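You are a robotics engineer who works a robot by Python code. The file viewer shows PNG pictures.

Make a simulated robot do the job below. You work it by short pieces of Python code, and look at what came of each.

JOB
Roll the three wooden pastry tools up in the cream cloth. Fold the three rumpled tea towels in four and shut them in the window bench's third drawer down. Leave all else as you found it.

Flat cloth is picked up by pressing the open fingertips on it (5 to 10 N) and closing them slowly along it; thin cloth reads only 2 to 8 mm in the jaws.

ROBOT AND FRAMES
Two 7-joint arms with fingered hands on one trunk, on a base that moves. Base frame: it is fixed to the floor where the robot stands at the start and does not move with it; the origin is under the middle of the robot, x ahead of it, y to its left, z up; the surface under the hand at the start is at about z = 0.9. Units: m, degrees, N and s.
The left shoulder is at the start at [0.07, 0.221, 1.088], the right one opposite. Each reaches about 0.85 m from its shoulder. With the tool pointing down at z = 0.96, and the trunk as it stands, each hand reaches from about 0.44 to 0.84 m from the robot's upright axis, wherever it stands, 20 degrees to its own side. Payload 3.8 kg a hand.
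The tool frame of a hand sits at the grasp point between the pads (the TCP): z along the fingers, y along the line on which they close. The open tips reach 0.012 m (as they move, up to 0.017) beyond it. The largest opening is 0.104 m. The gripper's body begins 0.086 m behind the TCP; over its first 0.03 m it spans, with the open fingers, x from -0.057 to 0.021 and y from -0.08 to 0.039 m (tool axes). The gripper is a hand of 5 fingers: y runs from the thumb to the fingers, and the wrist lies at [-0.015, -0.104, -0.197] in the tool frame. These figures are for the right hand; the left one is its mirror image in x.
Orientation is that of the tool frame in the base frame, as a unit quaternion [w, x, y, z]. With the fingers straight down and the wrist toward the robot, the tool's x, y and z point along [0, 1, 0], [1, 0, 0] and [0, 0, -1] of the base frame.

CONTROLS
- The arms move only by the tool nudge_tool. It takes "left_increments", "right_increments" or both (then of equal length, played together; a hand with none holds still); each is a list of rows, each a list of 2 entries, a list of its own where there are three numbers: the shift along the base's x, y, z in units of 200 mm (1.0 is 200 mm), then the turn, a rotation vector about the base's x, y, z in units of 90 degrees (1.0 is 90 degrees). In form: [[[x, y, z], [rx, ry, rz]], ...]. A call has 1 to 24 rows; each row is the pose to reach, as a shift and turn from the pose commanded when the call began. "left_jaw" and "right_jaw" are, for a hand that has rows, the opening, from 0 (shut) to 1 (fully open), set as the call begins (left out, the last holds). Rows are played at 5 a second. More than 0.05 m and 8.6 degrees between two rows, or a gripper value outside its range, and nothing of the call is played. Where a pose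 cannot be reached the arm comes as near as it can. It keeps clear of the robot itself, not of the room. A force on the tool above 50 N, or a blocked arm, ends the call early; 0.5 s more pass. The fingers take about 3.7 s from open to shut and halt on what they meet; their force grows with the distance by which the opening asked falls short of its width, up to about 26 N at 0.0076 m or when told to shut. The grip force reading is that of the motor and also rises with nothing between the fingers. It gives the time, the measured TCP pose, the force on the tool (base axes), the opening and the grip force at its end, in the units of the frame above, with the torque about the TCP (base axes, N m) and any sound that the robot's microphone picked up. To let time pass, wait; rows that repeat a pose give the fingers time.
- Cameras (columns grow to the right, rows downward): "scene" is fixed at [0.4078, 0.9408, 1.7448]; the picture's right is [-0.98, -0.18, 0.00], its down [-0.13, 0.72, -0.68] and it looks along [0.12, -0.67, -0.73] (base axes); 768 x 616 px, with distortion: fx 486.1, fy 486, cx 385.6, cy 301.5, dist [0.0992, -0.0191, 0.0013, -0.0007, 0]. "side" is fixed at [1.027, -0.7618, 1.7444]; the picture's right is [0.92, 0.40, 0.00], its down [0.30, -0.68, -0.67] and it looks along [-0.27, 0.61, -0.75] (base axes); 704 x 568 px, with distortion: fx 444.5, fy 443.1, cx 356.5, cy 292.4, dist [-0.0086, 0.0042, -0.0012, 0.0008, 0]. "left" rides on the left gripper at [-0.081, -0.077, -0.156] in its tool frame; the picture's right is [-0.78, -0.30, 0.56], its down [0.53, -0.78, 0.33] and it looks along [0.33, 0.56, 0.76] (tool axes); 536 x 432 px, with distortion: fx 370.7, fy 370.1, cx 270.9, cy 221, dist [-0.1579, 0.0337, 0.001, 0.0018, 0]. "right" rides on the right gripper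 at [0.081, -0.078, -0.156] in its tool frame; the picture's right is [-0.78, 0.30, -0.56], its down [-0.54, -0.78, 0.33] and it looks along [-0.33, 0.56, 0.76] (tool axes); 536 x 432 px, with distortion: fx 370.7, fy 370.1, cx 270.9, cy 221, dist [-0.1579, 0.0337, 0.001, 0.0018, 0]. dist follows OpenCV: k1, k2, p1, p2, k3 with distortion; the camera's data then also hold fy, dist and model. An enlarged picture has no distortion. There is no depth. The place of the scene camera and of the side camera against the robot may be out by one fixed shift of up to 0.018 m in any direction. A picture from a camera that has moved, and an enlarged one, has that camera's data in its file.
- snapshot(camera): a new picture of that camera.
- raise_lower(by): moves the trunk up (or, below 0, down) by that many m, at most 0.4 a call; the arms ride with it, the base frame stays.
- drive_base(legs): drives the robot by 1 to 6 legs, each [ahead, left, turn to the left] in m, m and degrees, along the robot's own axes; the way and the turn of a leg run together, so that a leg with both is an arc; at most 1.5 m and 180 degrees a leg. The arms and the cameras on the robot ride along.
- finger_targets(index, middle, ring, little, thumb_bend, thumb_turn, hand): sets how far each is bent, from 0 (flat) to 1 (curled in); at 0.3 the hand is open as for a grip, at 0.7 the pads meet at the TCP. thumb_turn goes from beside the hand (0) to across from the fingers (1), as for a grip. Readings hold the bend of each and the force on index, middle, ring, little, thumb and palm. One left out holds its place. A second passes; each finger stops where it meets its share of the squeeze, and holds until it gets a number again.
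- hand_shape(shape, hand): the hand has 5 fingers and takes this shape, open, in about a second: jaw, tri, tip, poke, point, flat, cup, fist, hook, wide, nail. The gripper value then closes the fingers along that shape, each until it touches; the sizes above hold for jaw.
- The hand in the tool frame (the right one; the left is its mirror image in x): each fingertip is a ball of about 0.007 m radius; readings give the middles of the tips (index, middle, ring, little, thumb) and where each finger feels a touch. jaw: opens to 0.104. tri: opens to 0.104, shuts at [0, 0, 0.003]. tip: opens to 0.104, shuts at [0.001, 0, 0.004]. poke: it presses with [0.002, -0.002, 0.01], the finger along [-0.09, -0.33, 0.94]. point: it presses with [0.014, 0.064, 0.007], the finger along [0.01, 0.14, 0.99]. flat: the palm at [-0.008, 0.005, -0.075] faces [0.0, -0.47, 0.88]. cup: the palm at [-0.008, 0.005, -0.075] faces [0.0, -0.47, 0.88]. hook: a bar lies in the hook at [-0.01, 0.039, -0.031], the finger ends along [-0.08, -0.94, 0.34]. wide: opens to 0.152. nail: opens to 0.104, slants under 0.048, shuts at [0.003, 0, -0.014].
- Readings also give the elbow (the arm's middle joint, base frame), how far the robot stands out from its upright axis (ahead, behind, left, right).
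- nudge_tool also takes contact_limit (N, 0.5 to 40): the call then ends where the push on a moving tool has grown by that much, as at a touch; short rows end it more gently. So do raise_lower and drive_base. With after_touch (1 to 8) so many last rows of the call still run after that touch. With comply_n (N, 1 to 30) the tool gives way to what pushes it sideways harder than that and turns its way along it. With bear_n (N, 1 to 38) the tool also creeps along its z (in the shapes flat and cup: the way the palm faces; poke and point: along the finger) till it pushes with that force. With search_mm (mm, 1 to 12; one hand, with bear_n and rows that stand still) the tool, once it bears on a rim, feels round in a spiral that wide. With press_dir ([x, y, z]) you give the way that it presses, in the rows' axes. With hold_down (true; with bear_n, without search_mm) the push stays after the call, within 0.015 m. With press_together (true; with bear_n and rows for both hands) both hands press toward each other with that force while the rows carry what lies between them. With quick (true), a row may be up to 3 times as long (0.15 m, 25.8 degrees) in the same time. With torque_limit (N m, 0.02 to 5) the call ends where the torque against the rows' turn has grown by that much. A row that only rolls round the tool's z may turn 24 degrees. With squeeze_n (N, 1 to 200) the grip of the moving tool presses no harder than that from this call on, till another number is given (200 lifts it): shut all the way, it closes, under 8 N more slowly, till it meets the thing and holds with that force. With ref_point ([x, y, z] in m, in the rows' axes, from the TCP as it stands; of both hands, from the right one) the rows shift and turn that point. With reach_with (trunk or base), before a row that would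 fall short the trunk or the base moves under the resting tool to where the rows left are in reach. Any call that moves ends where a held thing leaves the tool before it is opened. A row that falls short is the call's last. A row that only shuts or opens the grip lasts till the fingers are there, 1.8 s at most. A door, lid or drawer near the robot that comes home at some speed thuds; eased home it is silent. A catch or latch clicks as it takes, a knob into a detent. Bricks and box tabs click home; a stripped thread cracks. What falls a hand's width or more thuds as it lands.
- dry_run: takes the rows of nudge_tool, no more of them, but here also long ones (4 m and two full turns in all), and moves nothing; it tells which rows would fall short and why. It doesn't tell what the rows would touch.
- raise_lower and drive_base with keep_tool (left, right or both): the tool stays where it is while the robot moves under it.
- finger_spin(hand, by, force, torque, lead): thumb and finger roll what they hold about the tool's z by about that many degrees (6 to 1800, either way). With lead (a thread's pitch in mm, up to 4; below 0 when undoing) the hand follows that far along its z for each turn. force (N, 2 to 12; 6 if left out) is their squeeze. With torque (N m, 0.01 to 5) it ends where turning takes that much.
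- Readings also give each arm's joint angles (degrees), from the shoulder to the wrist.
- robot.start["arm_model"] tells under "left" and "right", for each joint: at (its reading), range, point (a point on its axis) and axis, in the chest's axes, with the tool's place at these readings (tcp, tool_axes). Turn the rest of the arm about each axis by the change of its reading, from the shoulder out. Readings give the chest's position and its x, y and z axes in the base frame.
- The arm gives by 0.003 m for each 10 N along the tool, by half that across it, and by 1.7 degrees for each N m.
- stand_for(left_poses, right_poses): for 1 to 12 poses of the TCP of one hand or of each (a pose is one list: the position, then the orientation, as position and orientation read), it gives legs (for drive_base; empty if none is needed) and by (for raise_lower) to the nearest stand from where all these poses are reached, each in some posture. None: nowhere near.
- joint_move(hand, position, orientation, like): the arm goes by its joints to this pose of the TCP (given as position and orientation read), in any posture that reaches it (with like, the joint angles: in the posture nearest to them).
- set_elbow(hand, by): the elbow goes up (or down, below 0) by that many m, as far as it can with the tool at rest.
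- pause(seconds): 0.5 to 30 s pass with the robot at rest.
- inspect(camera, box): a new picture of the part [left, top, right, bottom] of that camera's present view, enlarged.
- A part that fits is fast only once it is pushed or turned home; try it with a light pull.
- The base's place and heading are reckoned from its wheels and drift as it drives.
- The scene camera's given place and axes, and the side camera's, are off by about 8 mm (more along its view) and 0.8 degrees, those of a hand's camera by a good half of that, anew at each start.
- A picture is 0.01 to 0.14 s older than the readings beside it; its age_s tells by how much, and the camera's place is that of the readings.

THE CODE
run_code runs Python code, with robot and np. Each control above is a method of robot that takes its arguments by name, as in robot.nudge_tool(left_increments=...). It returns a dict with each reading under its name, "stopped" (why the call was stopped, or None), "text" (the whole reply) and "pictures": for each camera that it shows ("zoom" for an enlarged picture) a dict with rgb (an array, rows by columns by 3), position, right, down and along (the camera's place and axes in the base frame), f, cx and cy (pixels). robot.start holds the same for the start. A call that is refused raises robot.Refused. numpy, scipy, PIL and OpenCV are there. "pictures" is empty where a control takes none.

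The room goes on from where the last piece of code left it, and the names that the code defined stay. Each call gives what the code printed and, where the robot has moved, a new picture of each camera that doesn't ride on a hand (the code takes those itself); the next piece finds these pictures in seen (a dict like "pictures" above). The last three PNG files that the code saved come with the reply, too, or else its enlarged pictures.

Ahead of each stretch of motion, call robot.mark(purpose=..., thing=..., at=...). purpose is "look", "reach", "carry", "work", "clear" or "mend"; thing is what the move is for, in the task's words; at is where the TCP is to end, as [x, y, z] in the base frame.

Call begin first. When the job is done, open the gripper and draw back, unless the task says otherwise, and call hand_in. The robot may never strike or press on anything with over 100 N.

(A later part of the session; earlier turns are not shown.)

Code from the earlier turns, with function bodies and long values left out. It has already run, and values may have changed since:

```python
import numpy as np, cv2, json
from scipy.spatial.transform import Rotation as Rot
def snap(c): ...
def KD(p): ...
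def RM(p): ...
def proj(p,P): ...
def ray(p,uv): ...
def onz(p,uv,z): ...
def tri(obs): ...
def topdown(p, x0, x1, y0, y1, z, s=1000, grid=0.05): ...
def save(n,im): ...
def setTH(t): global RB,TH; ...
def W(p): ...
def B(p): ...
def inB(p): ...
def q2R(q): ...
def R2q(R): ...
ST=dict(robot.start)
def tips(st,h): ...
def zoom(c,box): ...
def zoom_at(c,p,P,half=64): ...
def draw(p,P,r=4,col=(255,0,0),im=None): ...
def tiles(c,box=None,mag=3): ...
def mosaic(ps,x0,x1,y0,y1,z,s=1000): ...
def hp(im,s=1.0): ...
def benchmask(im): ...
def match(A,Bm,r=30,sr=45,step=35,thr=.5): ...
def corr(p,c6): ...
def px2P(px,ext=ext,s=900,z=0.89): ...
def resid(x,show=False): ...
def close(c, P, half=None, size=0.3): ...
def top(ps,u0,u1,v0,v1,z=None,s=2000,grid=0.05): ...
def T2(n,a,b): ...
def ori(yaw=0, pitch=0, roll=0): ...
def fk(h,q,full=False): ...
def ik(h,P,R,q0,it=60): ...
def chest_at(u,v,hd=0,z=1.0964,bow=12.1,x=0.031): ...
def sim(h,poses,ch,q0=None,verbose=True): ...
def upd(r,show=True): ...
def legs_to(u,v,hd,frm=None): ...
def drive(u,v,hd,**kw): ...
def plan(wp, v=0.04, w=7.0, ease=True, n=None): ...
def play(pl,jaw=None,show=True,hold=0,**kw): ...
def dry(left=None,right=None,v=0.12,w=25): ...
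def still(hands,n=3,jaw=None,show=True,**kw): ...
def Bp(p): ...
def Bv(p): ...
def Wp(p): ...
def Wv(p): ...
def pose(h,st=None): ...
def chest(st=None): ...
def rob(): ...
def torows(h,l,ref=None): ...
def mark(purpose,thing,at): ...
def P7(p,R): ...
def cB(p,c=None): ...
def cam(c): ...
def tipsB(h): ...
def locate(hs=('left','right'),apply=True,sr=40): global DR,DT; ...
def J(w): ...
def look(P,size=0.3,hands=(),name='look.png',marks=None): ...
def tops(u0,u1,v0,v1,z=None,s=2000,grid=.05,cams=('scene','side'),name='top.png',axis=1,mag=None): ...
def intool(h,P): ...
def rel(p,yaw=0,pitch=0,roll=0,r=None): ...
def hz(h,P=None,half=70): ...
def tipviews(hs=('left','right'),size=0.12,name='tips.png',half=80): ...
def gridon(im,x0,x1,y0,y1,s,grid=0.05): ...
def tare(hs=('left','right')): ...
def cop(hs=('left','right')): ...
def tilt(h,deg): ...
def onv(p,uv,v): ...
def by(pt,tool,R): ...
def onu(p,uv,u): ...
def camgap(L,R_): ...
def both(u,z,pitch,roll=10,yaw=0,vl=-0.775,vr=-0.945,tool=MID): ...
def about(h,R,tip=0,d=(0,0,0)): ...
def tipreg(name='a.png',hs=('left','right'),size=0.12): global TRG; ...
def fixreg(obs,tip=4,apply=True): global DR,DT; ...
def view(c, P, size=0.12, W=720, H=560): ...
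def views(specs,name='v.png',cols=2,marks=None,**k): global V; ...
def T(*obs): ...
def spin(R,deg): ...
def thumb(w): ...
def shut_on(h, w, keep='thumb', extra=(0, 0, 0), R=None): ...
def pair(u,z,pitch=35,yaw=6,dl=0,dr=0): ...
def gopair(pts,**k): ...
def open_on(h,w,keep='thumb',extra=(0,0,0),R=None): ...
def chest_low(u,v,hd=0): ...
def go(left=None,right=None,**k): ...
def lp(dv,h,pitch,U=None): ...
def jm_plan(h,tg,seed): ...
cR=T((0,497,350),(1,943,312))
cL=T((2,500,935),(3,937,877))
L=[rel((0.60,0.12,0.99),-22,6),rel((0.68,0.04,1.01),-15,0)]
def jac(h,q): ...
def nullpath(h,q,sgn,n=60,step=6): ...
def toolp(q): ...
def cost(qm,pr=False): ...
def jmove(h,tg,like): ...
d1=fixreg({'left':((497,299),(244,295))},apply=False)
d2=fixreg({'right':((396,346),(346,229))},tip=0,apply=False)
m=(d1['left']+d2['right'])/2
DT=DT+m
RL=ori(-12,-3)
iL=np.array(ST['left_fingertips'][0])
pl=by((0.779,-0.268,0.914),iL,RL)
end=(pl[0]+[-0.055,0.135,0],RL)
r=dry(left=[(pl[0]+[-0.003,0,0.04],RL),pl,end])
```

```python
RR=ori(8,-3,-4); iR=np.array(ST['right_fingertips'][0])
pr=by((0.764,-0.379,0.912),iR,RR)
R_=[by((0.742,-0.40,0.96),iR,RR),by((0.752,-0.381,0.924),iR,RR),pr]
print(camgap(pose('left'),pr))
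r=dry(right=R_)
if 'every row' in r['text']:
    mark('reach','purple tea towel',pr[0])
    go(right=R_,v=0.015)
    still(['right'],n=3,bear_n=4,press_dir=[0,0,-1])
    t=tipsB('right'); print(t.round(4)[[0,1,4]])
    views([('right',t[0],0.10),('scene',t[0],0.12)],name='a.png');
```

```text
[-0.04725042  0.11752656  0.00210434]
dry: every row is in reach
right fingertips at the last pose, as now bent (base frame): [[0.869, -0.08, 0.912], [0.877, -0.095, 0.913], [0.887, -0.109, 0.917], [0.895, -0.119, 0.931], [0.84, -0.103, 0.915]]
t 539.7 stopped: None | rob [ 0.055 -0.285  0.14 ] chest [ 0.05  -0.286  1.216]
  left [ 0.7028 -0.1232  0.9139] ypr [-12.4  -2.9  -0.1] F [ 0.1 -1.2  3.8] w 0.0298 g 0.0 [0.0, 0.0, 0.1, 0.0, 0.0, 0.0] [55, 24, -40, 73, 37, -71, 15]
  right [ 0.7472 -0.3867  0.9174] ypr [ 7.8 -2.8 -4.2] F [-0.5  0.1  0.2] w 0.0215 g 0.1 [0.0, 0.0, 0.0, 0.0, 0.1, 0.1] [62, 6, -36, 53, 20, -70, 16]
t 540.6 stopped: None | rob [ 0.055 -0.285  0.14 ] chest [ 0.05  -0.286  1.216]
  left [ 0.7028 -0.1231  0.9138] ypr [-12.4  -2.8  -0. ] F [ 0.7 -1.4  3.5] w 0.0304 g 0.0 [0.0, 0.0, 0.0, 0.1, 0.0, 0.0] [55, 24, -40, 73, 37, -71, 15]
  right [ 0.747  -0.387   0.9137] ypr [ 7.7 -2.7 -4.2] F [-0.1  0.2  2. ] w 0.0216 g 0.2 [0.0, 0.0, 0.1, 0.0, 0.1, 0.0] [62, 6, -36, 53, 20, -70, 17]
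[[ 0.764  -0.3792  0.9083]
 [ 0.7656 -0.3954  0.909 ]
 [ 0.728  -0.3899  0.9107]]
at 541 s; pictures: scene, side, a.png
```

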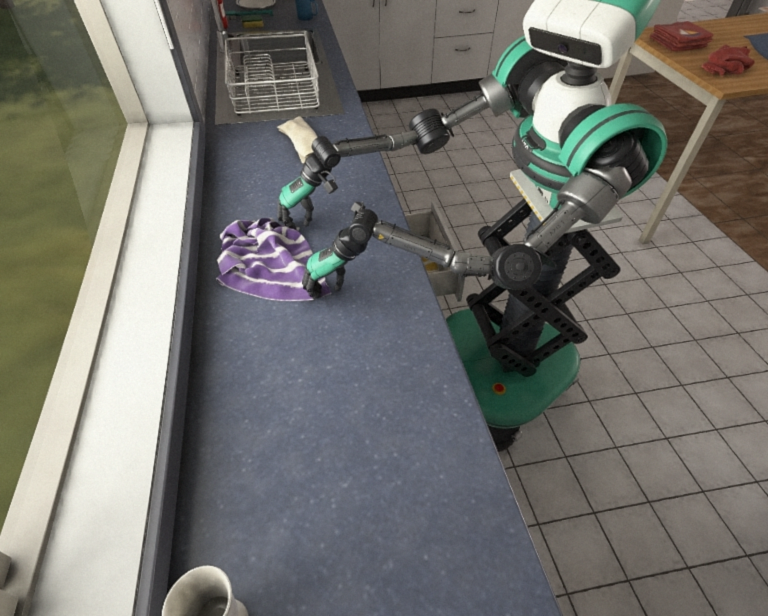

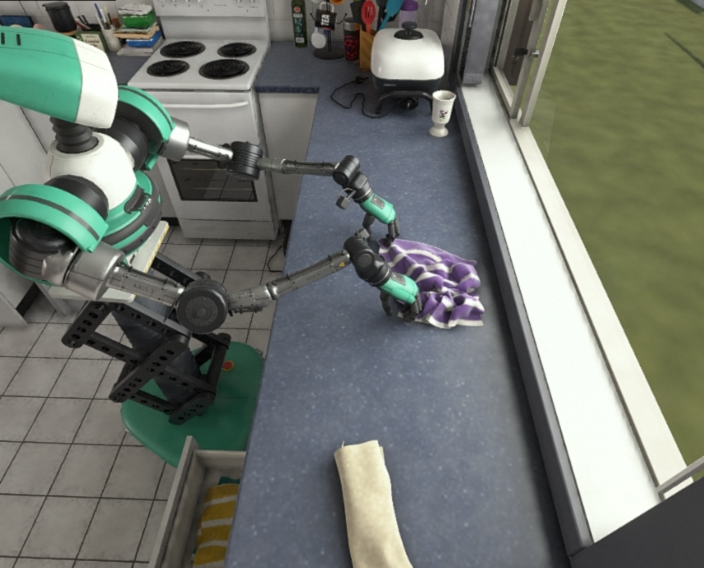

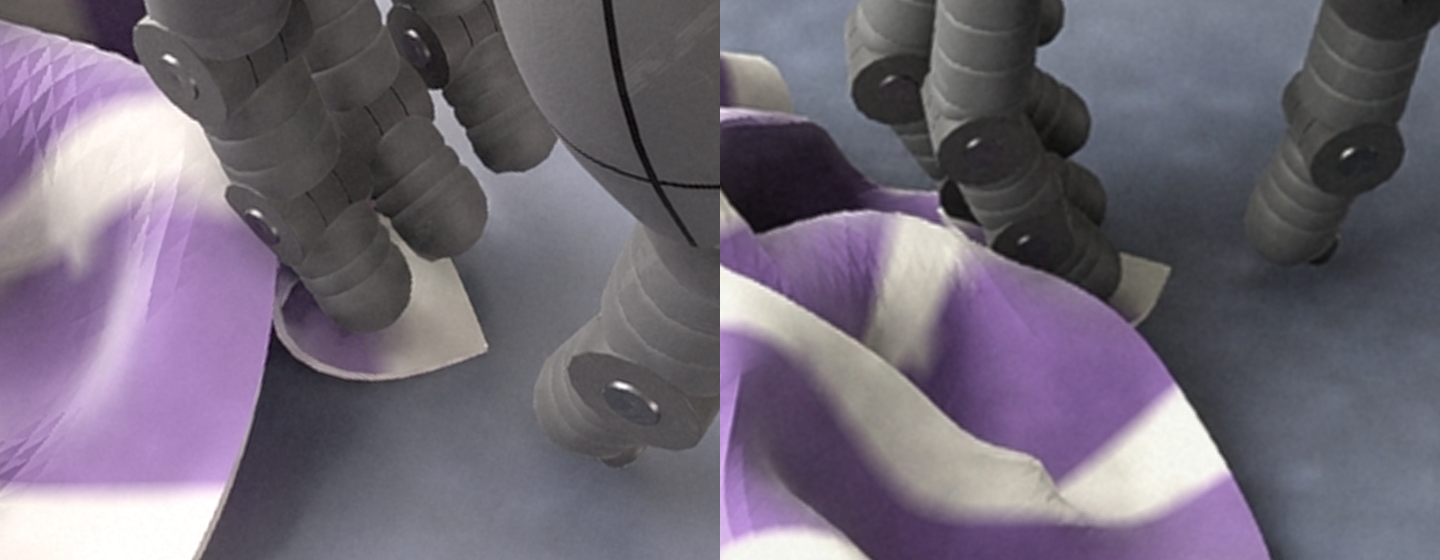

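```python
a,_=pose('left'); b,_=pose('right'); tl=tipsB('left')[0]; tr=tipsB('right')[0]
dl=np.array([0.595-tl[0],-0.05-tl[1],0]); dr=np.array([0.595-tr[0],-0.435-tr[1],0])
L=[(a+dl,RL)]; R_=[(b+dr*[0.45,0.8,0],RR),(b+dr,RR)]
r=dry(left=L,right=R_)
if 'every row' in r['text']:
    mark('work','purple tea towel',b+dr)
    go(left=L,right=R_,v=0.016,bear_n=4,press_dir=[0,0,-1])
    tl=tipsB('left'); tr=tipsB('right'); print(tl.round(4)[[0,1,4]],tr.round(4)[[0,1,4]])
    views([('left',tl[0],0.16),('right',tr[0],0.16),('scene',(0.70,-0.25,0.915),0.5),('side',(0.70,-0.25,0.915),0.5)],name='a.png');
```

```text
dry: every row is in reach
left fingertips at the last pose, as now bent (base frame): [[0.592, 0.166, 0.906], [0.59, 0.183, 0.906], [0.588, 0.2, 0.91], [0.588, 0.215, 0.922], [0.547, 0.165, 0.909]]
right fingertips at the last pose, as now bent (base frame): [[0.732, -0.193, 0.907], [0.74, -0.208, 0.908], [0.749, -0.222, 0.912], [0.758, -0.232, 0.926], [0.702, -0.216, 0.91]]
t 543.8 stopped: None | rob [ 0.055 -0.285  0.14 ] chest [ 0.05  -0.286  1.216]
  left [ 0.5752 -0.0394  0.9143] ypr [-12.   -2.6   0.4] F [ 1.6 -1.2  4. ] w 0.0293 g 0.0 [0.1, 0.0, 0.0, 0.1, 0.0, 0.0] [31, 50, -28, 108, 45, -73, 22]
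  right [ 0.5782 -0.4424  0.9138] ypr [ 8.2 -2.8 -3.8] F [0.7 0.9 4.2] w 0.0224 g 0.0 [0.0, 0.1, 0.1, 0.0, 0.0, 0.0] [32, 29, -30, 109, 22, -87, 25]
[[ 0.5955 -0.05    0.9088]
 [ 0.5994 -0.0329  0.9094]
 [ 0.5524 -0.0347  0.912 ]] [[ 0.5951 -0.4344  0.9084]
 [ 0.5969 -0.4506  0.9089]
 [ 0.5593 -0.4455  0.9109]]
at 544 s; pictures: scene, side, a.png
```

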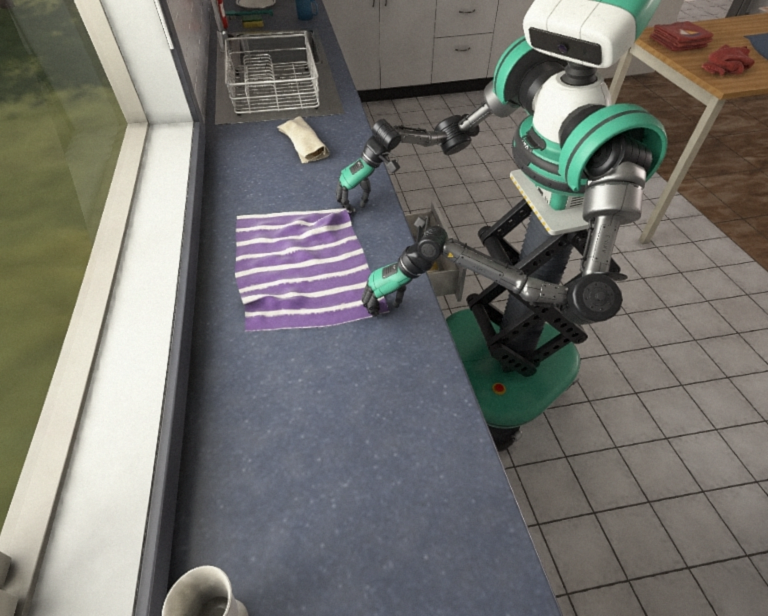

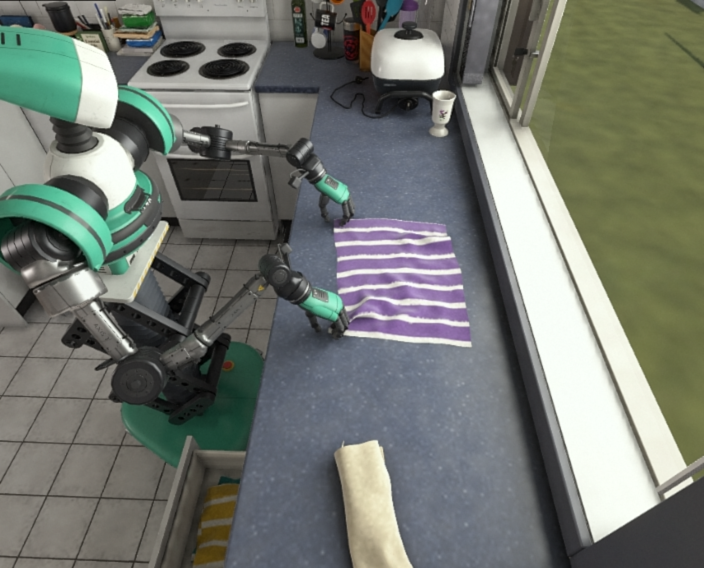

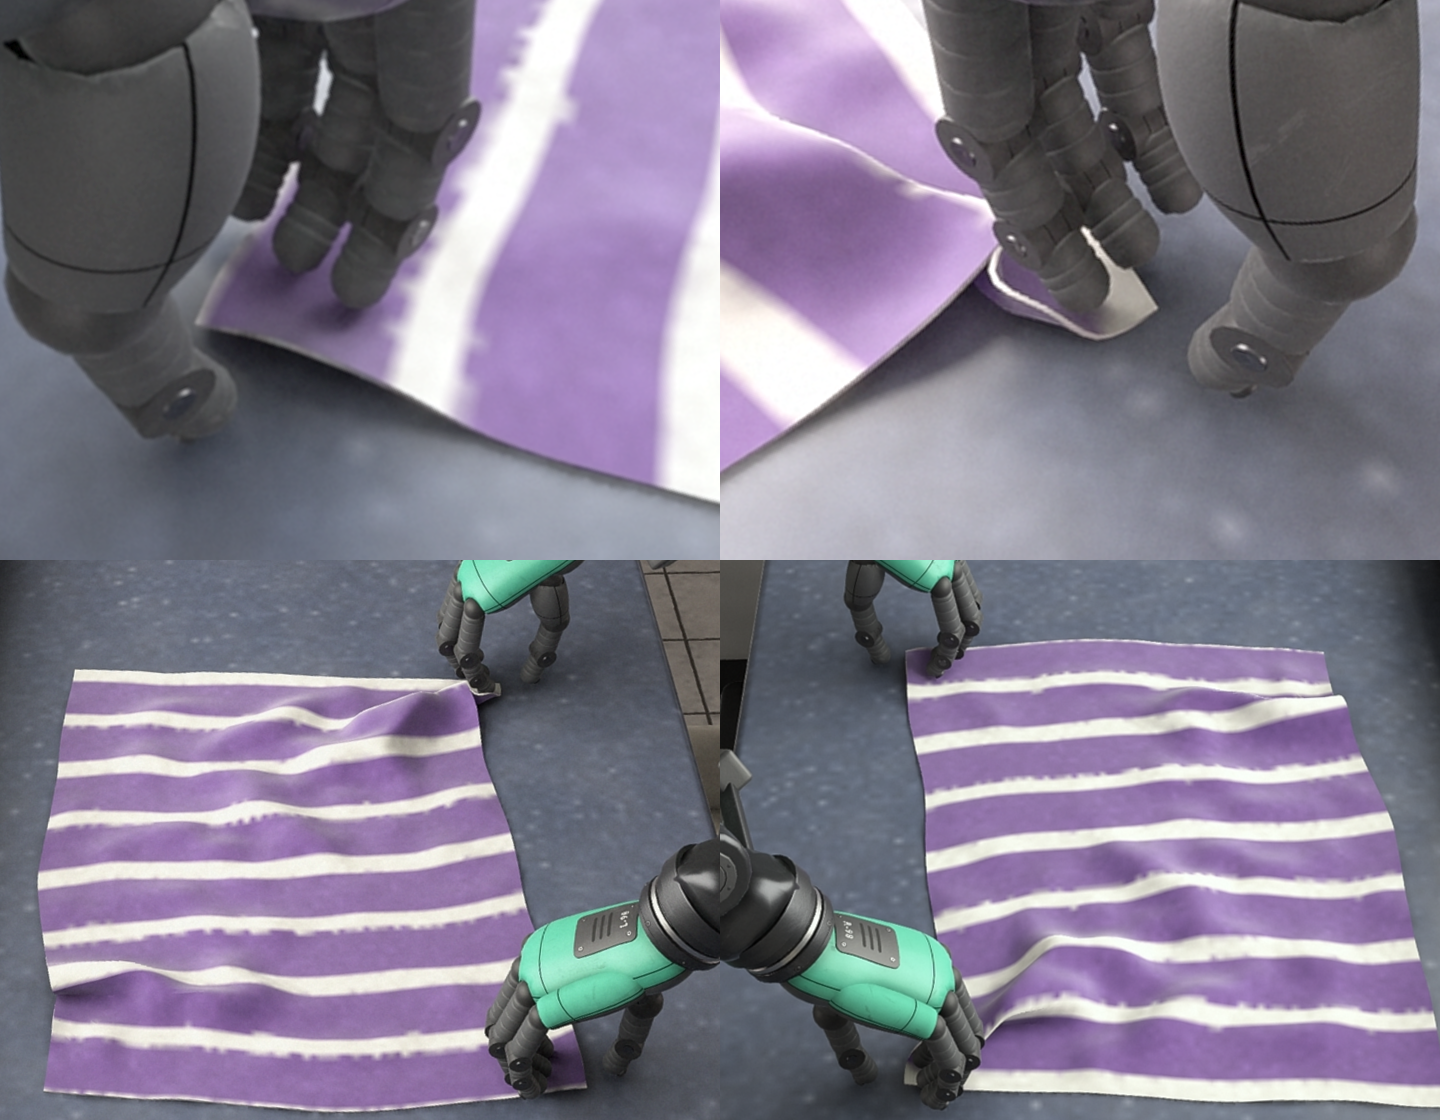

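```python
tops(0.50,0.98,-0.52,0.05,s=1450,name='b.png');
def chx(u,v): return (np.array([u-0.005,v,1.216]),Rot.from_euler('y',4.4,degrees=True).as_matrix())
for ur in(-0.02,):
    print('robot',ur)
    oL=sim('left',[([0.435,-0.03,0.914],ori(-12,-3)),([0.43,-0.03,0.90],ori(-6,46)),([0.45,-0.03,0.93],ori(-6,46)),([0.50,-0.03,0.985],ori(-6,10)),([0.53,-0.03,0.99],ori(-6,0))],chx(ur,-0.285))
    oR=sim('right',[([0.435,-0.455,0.914],ori(8,-3)),([0.43,-0.455,0.90],ori(6,46)),([0.45,-0.455,0.93],ori(6,46)),([0.50,-0.455,0.985],ori(6,10)),([0.53,-0.455,0.99],ori(6,0))],chx(ur,-0.285))
for ur in(0.11,0.13):
    print('robot',ur)
    sim('left',[([0.55+ur,-0.03,0.99],ori(-6,0)),([0.735,-0.03,0.923],ori(-6,-28)),([0.765,0.01,0.94],ori(-6,-25))],chx(ur,-0.285),q0=oL[-1][0])
    sim('right',[([0.55+ur,-0.455,0.99],ori(6,0)),([0.735,-0.455,0.923],ori(6,-28)),([0.765,-0.495,0.94],ori(6,-25))],chx(ur,-0.285),q0=oR[-1][0])
```

```text
robot -0.02
left [ 0.435 -0.03   0.914] [ 18.  61. -21. 122.  48. -69.  28.] err 0.000 worst 0.000 elbow [0.08 0.19 1.07]
left [ 0.43 -0.03  0.9 ] [-29.  30.   3. 127. -26. -12.  52.] err 0.000 worst 0.000 elbow [-0.1   0.08  0.99]
left [ 0.45 -0.03  0.93] [-25.  36.   2. 129. -21. -18.  53.] err 0.000 worst 0.000 elbow [-0.08  0.11  0.99]
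left [ 0.5   -0.03   0.985] [ 29.  60. -25. 121.  41. -66.  36.] err 0.000 worst 0.000 elbow [0.1  0.18 1.08]
left [ 0.53 -0.03  0.99] [ 44.  51. -31. 107.  47. -79.  27.] err 0.000 worst 0.000 elbow [0.16 0.15 1.08]
right [ 0.435 -0.455  0.914] [ 20.  37. -24. 124.  27. -88.  30.] err 0.000 worst 0.000 elbow [ 0.11 -0.67  0.99]
right [ 0.43  -0.455  0.9  ] [-23.  24. -12. 129. -41. -21.  56.] err 0.000 worst 0.000 elbow [-0.09 -0.62  0.96]
right [ 0.45  -0.455  0.93 ] [-17.  29. -14. 130. -33. -29.  54.] err 0.000 worst 0.000 elbow [-0.05 -0.64  0.96]
right [ 0.5   -0.455  0.985] [ 30.  37. -25. 122.  25. -82.  33.] err 0.000 worst 0.000 elbow [ 0.14 -0.67  1.01]
right [ 0.53  -0.455  0.99 ] [ 43.  32. -29. 108.  32. -90.  29.] err 0.000 worst 0.000 elbow [ 0.19 -0.65  1.03]
robot 0.11
left [ 0.66 -0.03  0.99] [ 44.  51. -31. 107.  47. -79.  27.] err 0.000 worst 0.000 elbow [0.29 0.15 1.08]
left [ 0.735 -0.03   0.923] [ 72.  22. -45.  43.  49. -88.   5.] err 0.000 worst 0.000 elbow [0.41 0.02 1.13]
left [0.765 0.01  0.94 ] [ 81.  17. -45.  23.  49. -81.  -7.] err 0.000 worst 0.000 elbow [0.43 0.   1.17]
right [ 0.66  -0.455  0.99 ] [ 44.  34. -31. 108.  34. -89.  31.] err 0.000 worst 0.000 elbow [ 0.32 -0.66  1.04]
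right [ 0.735 -0.455  0.923] [ 71.  13. -43.  44.  43. -90.  12.] err 0.000 worst 0.000 elbow [ 0.42 -0.55  1.12]
right [ 0.765 -0.495  0.94 ] [ 78.  12. -43.  31.  44. -84.   4.] err 0.000 worst 0.000 elbow [ 0.43 -0.55  1.15]
robot 0.13
left [ 0.68 -0.03  0.99] [ 44.  51. -31. 107.  47. -79.  27.] err 0.000 worst 0.000 elbow [0.31 0.15 1.08]
left [ 0.735 -0.03   0.923] [ 68.  27. -45.  55.  51. -90.   9.] err 0.000 worst 0.000 elbow [0.42 0.05 1.11]
left [0.765 0.01  0.94 ] [ 74.  25. -46.  42.  52. -86.   1.] err 0.000 worst 0.000 elbow [0.43 0.04 1.14]
right [ 0.68  -0.455  0.99 ] [ 44.  34. -31. 108.  34. -89.  31.] err 0.000 worst 0.000 elbow [ 0.34 -0.66  1.04]
right [ 0.735 -0.455  0.923] [ 67.  17. -44.  55.  44. -93.  16.] err 0.000 worst 0.000 elbow [ 0.43 -0.57  1.1 ]
right [ 0.765 -0.495  0.94 ] [ 73.  19. -46.  47.  47. -88.  10.] err 0.000 worst 0.000 elbow [ 0.44 -0.58  1.13]
at 544 s; pictures: b.png
```

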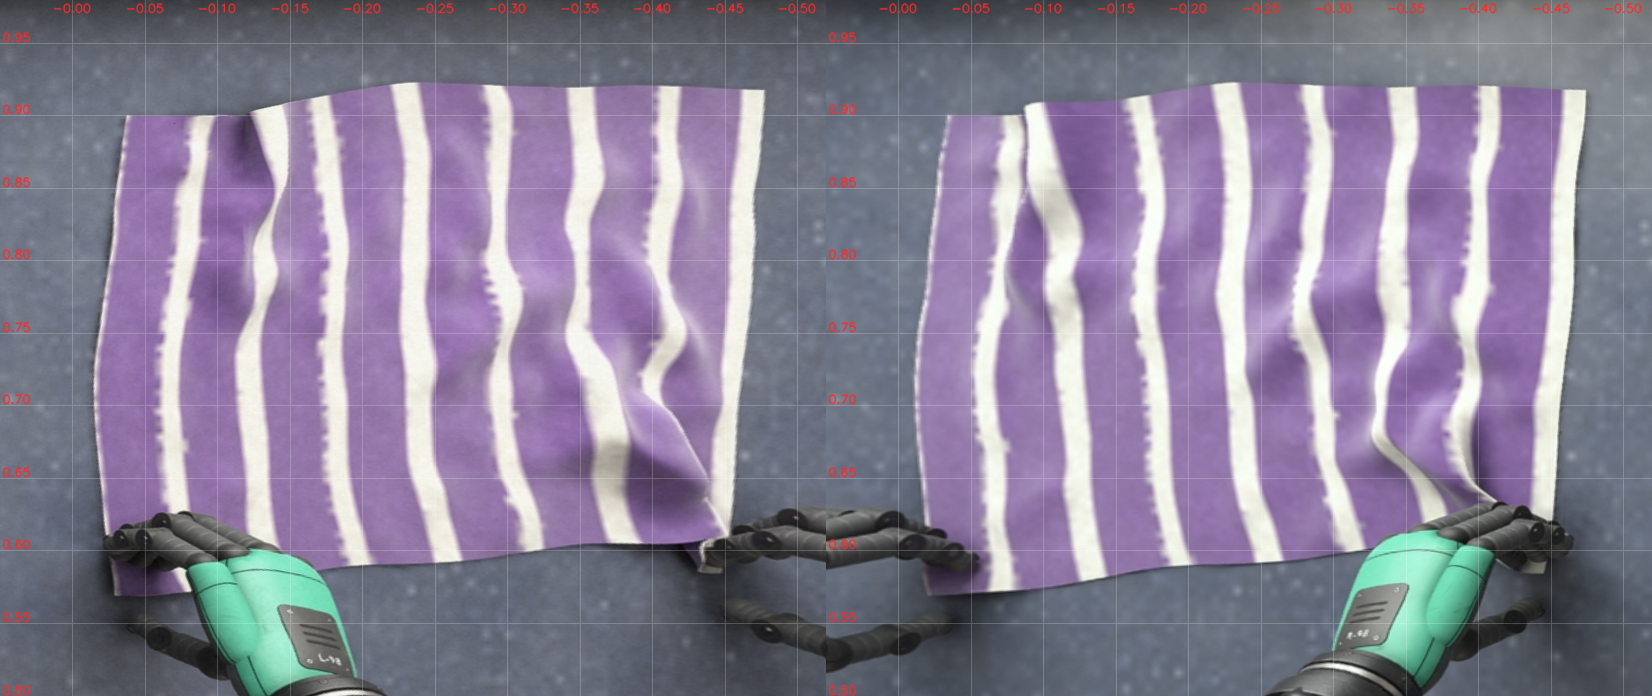

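```python
a,_=pose('left'); b,_=pose('right')
mark('work','purple tea towel',b+[-0.135,-0.016,0])
go(left=[(a+[-0.035,0.022,0],RL)],right=[(b+[-0.04,-0.016,0],RR)],v=0.014,bear_n=4,press_dir=[0,0,-1])
upd(robot.drive_base(legs=[[-0.075,0,0]]))
tl=tipsB('left'); tr=tipsB('right'); print(tl.round(4)[[0,1,4]],tr.round(4)[[0,1,4]])
tops(0.42,0.90,-0.52,0.05,s=1450,name='b.png');
views([('left',tl[0],0.16),('right',tr[0],0.14),('scene',tl[0],0.16),('scene',tr[0],0.14)],name='a.png',marks=[tl[4],tr[4]]+[(0.447,v,0.903) for v in(0,-0.02,-0.04,-0.43,-0.45,-0.47)]);
```

```text
t 545.5 stopped: None | rob [ 0.055 -0.285  0.14 ] chest [ 0.05  -0.286  1.216]
  left [ 0.5395 -0.0173  0.915 ] ypr [-12.1  -3.2   0. ] F [ 1.2 -1.2  6.1] w 0.0289 g 0.0 [0.0, 0.0, 0.0, 0.0, 0.0, 0.1] [23, 58, -23, 115, 49, -70, 23]
  right [ 0.5381 -0.4585  0.9138] ypr [ 7.8 -3.1 -4. ] F [0.7 0.9 4.3] w 0.0215 g 0.0 [0.1, 0.1, 0.0, 0.0, 0.0, 0.1] [25, 34, -26, 118, 23, -89, 28]
t 547.2 stopped: None | rob [-0.022 -0.286 -0.16 ] chest [-0.028 -0.286  1.216]
  left [ 0.4622 -0.0186  0.9145] ypr [-12.1  -3.4  -0.2] F [-0.5 -0.2  5. ] w 0.0294 g 0.0 [0.0, 0.1, 0.0, 0.1, 0.0, 0.1] [23, 58, -23, 115, 49, -70, 23]
  right [ 0.459  -0.4594  0.9135] ypr [ 7.7 -3.3 -3.9] F [-1.1  0.5  3. ] w 0.0211 g 0.0 [3.1, 0.0, 0.0, 0.0, 0.0, 0.0] [25, 33, -27, 118, 23, -89, 28]
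[[ 0.4814 -0.0291  0.9101]
 [ 0.4864 -0.0122  0.9091]
 [ 0.4395 -0.0139  0.9126]] [[ 0.4752 -0.4511  0.9075]
 [ 0.4776 -0.4679  0.9085]
 [ 0.44   -0.4623  0.9107]]
at 547 s; pictures: scene, side, b.png, a.png
```

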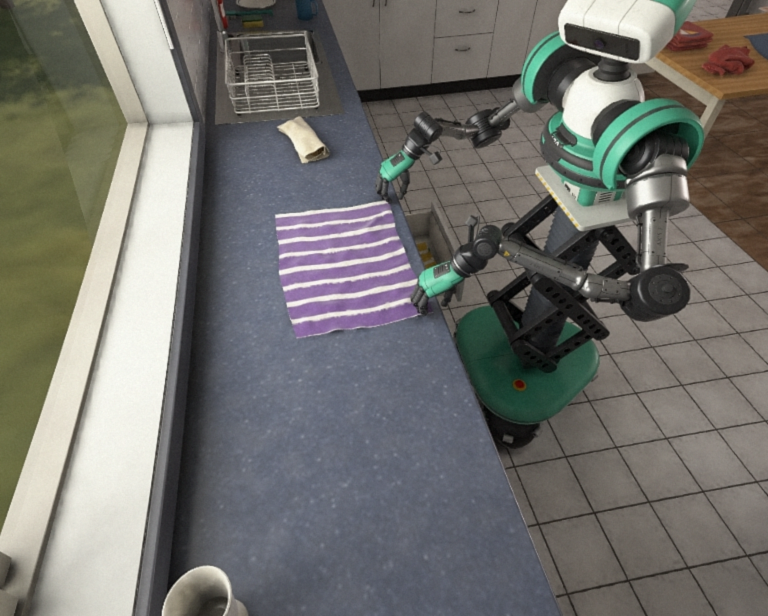

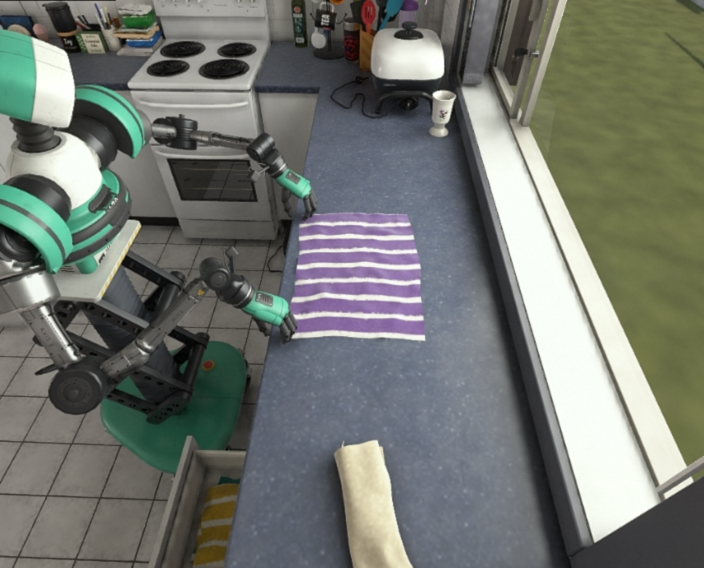

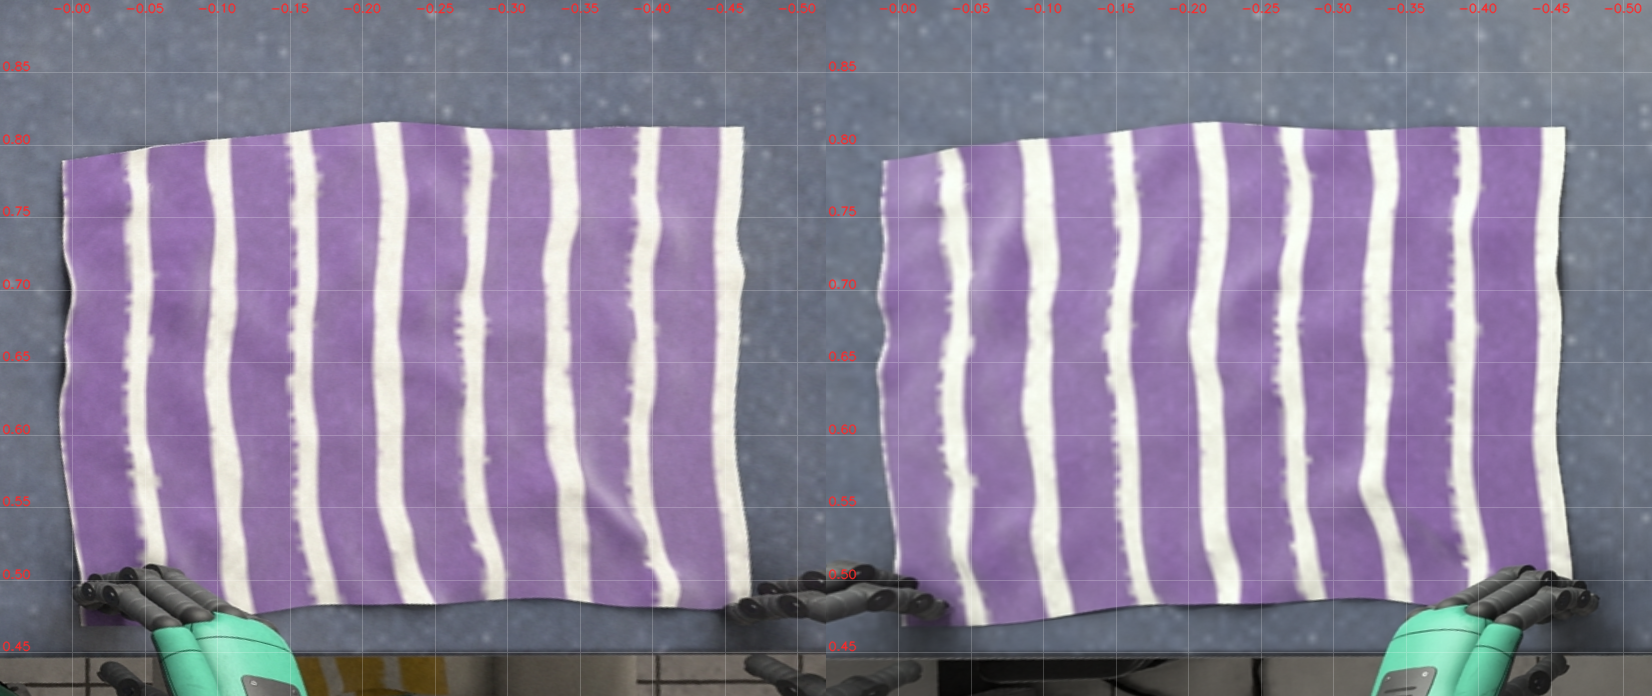

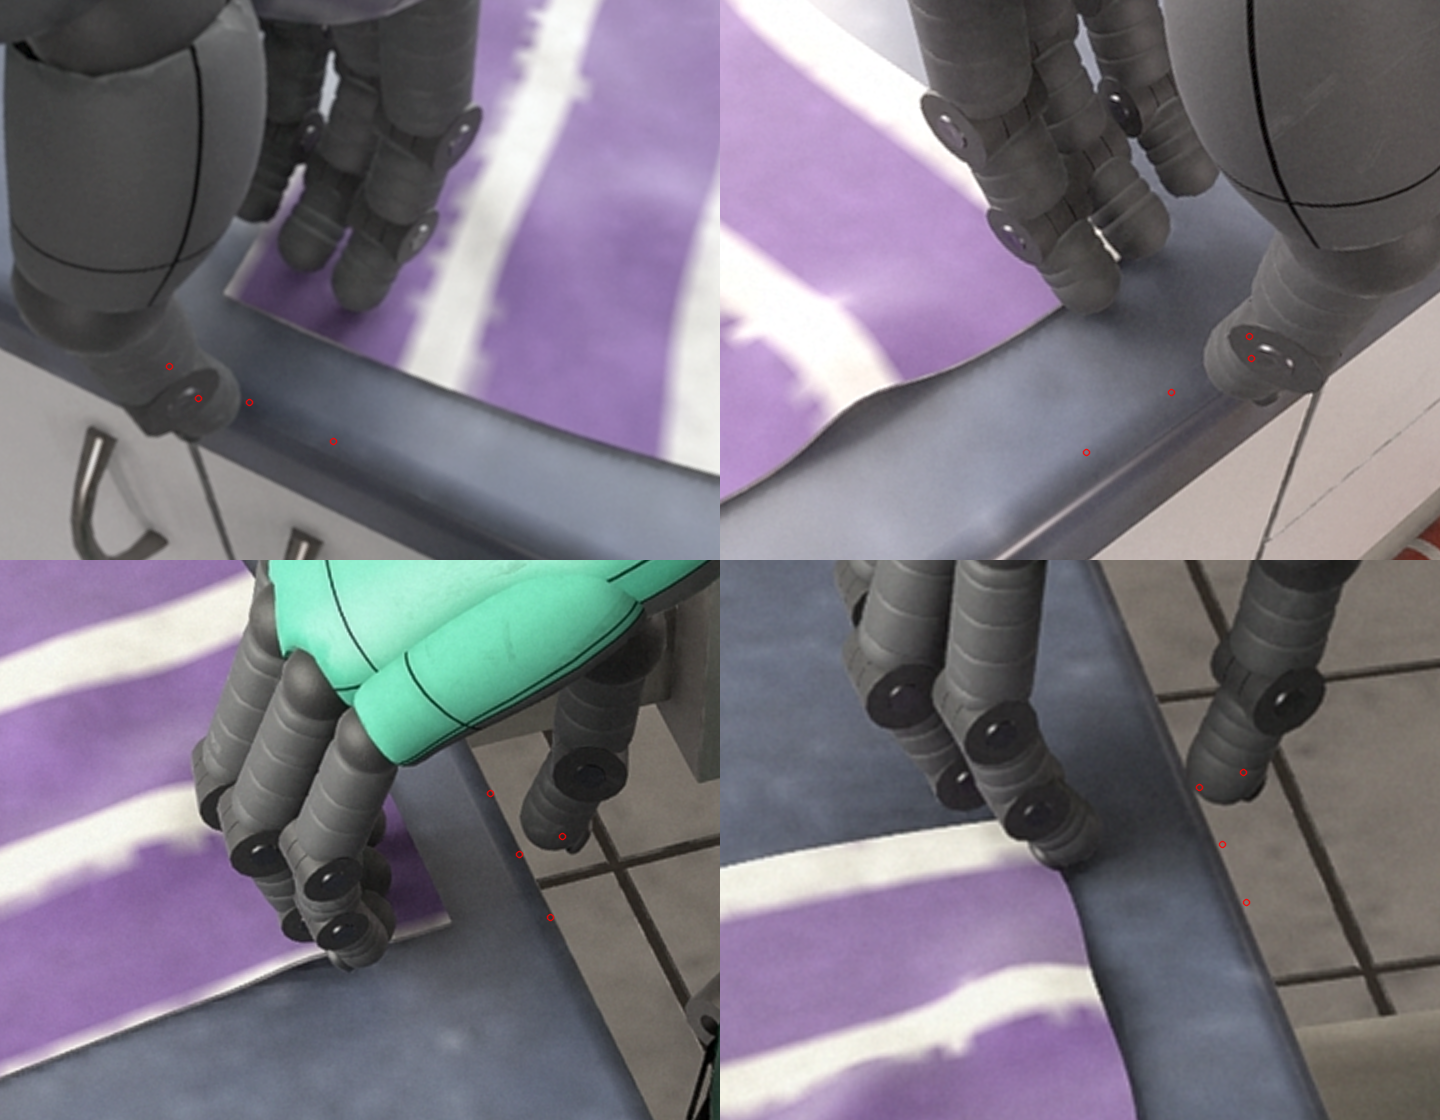

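```python
DT=DT+[0.004,0,0]
RL=ori(-6,-3); RR=ori(6,-3); iL=np.array([-0.006,0.026,0.004]); iR=np.array([0.006,0.026,0.004])
a,Ra=pose('left'); b,Rb=pose('right')
pl=by((0.499,-0.036,0.912),iL,RL); pr=by((0.511,-0.438,0.911),iR,RR)
mark('reach','purple tea towel',pr[0])
go(left=[(a+[0,0,0.008],Ra),(pl[0]+[-0.003,0,0.009],RL),pl],right=[(b+[0,0,0.008],Rb),(pr[0]+[-0.003,0,0.009],RR),pr],jaw={'left':J(0.036),'right':J(0.036)},v=0.009)
still(['left','right'],n=3,bear_n=5,press_dir=[0,0,-1])
tl=tipsB('left'); tr=tipsB('right'); print(tl.round(4)[[0,1,4]],tr.round(4)[[0,1,4]])
a,_=pose('left'); b,_=pose('right')
mark('work','purple tea towel',b+[-0.054,0,0])
go(left=[(a+[-0.042,0,0],RL)],right=[(b+[-0.054,0,0],RR)],v=0.01,bear_n=5,press_dir=[0,0,-1])
tl=tipsB('left'); tr=tipsB('right'); print(tl.round(4)[[0,1,4]],tr.round(4)[[0,1,4]])
tops(0.40,0.84,-0.52,0.05,s=1450,name='b.png');
views([('left',tl[0]-[0.012,0,0],0.14),('right',tr[0]-[0.012,0,0],0.14),('scene',tl[0]-[0.012,0,0],0.14),('scene',tr[0]-[0.012,0,0],0.14)],name='a.png',marks=[tl[4],tr[4]]+[(0.426,v,0.90) for v in(0,-0.02,-0.04,-0.43,-0.45,-0.47)]);
```

```text
t 549.0 stopped: None | rob [-0.018 -0.285 -0.16 ] chest [-0.024 -0.286  1.216]
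  left [ 0.4745 -0.0276  0.9175] ypr [-6.1 -2.8  0.3] F [ 0.4 -0.5  0.1] w 0.036 g 0.1 [0.0, 0.0, 0.0, 0.1, 0.0, 0.0] [26, 54, -25, 116, 43, -74, 30]
  right [ 0.4867 -0.4467  0.916 ] ypr [ 6.3 -3.   0.1] F [0.1 0.3 0.2] w 0.0359 g 0.0 [0.0, 0.0, 0.1, 0.1, 0.1, 0.1] [28, 30, -26, 113, 24, -88, 28]
t 550.1 stopped: None | rob [-0.018 -0.286 -0.16 ] chest [-0.024 -0.286  1.216]
  left [ 0.4752 -0.0273  0.9144] ypr [-6.1 -2.2  0.3] F [0.6 0.1 5.8] w 0.0355 g 0.1 [0.0, 0.0, 0.1, 0.0, 0.1, 0.1] [25, 54, -25, 115, 42, -73, 30]
  right [ 0.4865 -0.4465  0.9135] ypr [ 6.2 -2.5 -0.1] F [ 0.8 -0.1  5.3] w 0.0363 g 0.0 [0.1, 0.0, 0.1, 0.0, 0.1, 0.1] [28, 30, -26, 113, 24, -87, 28]
[[ 0.5    -0.0358  0.9096]
 [ 0.5005 -0.0188  0.9104]
 [ 0.4494 -0.025   0.9126]] [[ 0.5106 -0.4387  0.9081]
 [ 0.5123 -0.4552  0.9088]
 [ 0.4609 -0.4499  0.9118]]
t 552.2 stopped: None | rob [-0.018 -0.285 -0.16 ] chest [-0.024 -0.286  1.216]
  left [ 0.4331 -0.028   0.9146] ypr [-6.  -3.2 -0.4] F [ 1.1 -0.3  5.5] w 0.0352 g 0.1 [0.0, 0.1, 0.0, 0.1, 0.0, 0.0] [16, 61, -20, 124, 44, -72, 35]
  right [ 0.4335 -0.4467  0.9138] ypr [ 6.2 -2.9 -0. ] F [1.6 0.4 5.5] w 0.0364 g 0.1 [0.1, 0.1, 0.1, 0.0, 0.0, 0.0] [20, 34, -24, 125, 23, -90, 32]
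[[ 0.4578 -0.0366  0.9094]
 [ 0.4588 -0.0202  0.9092]
 [ 0.4073 -0.0258  0.9132]] [[ 0.4576 -0.4389  0.9082]
 [ 0.4593 -0.4554  0.9089]
 [ 0.4078 -0.4501  0.9123]]
at 552 s; pictures: scene, side, b.png, a.png
```

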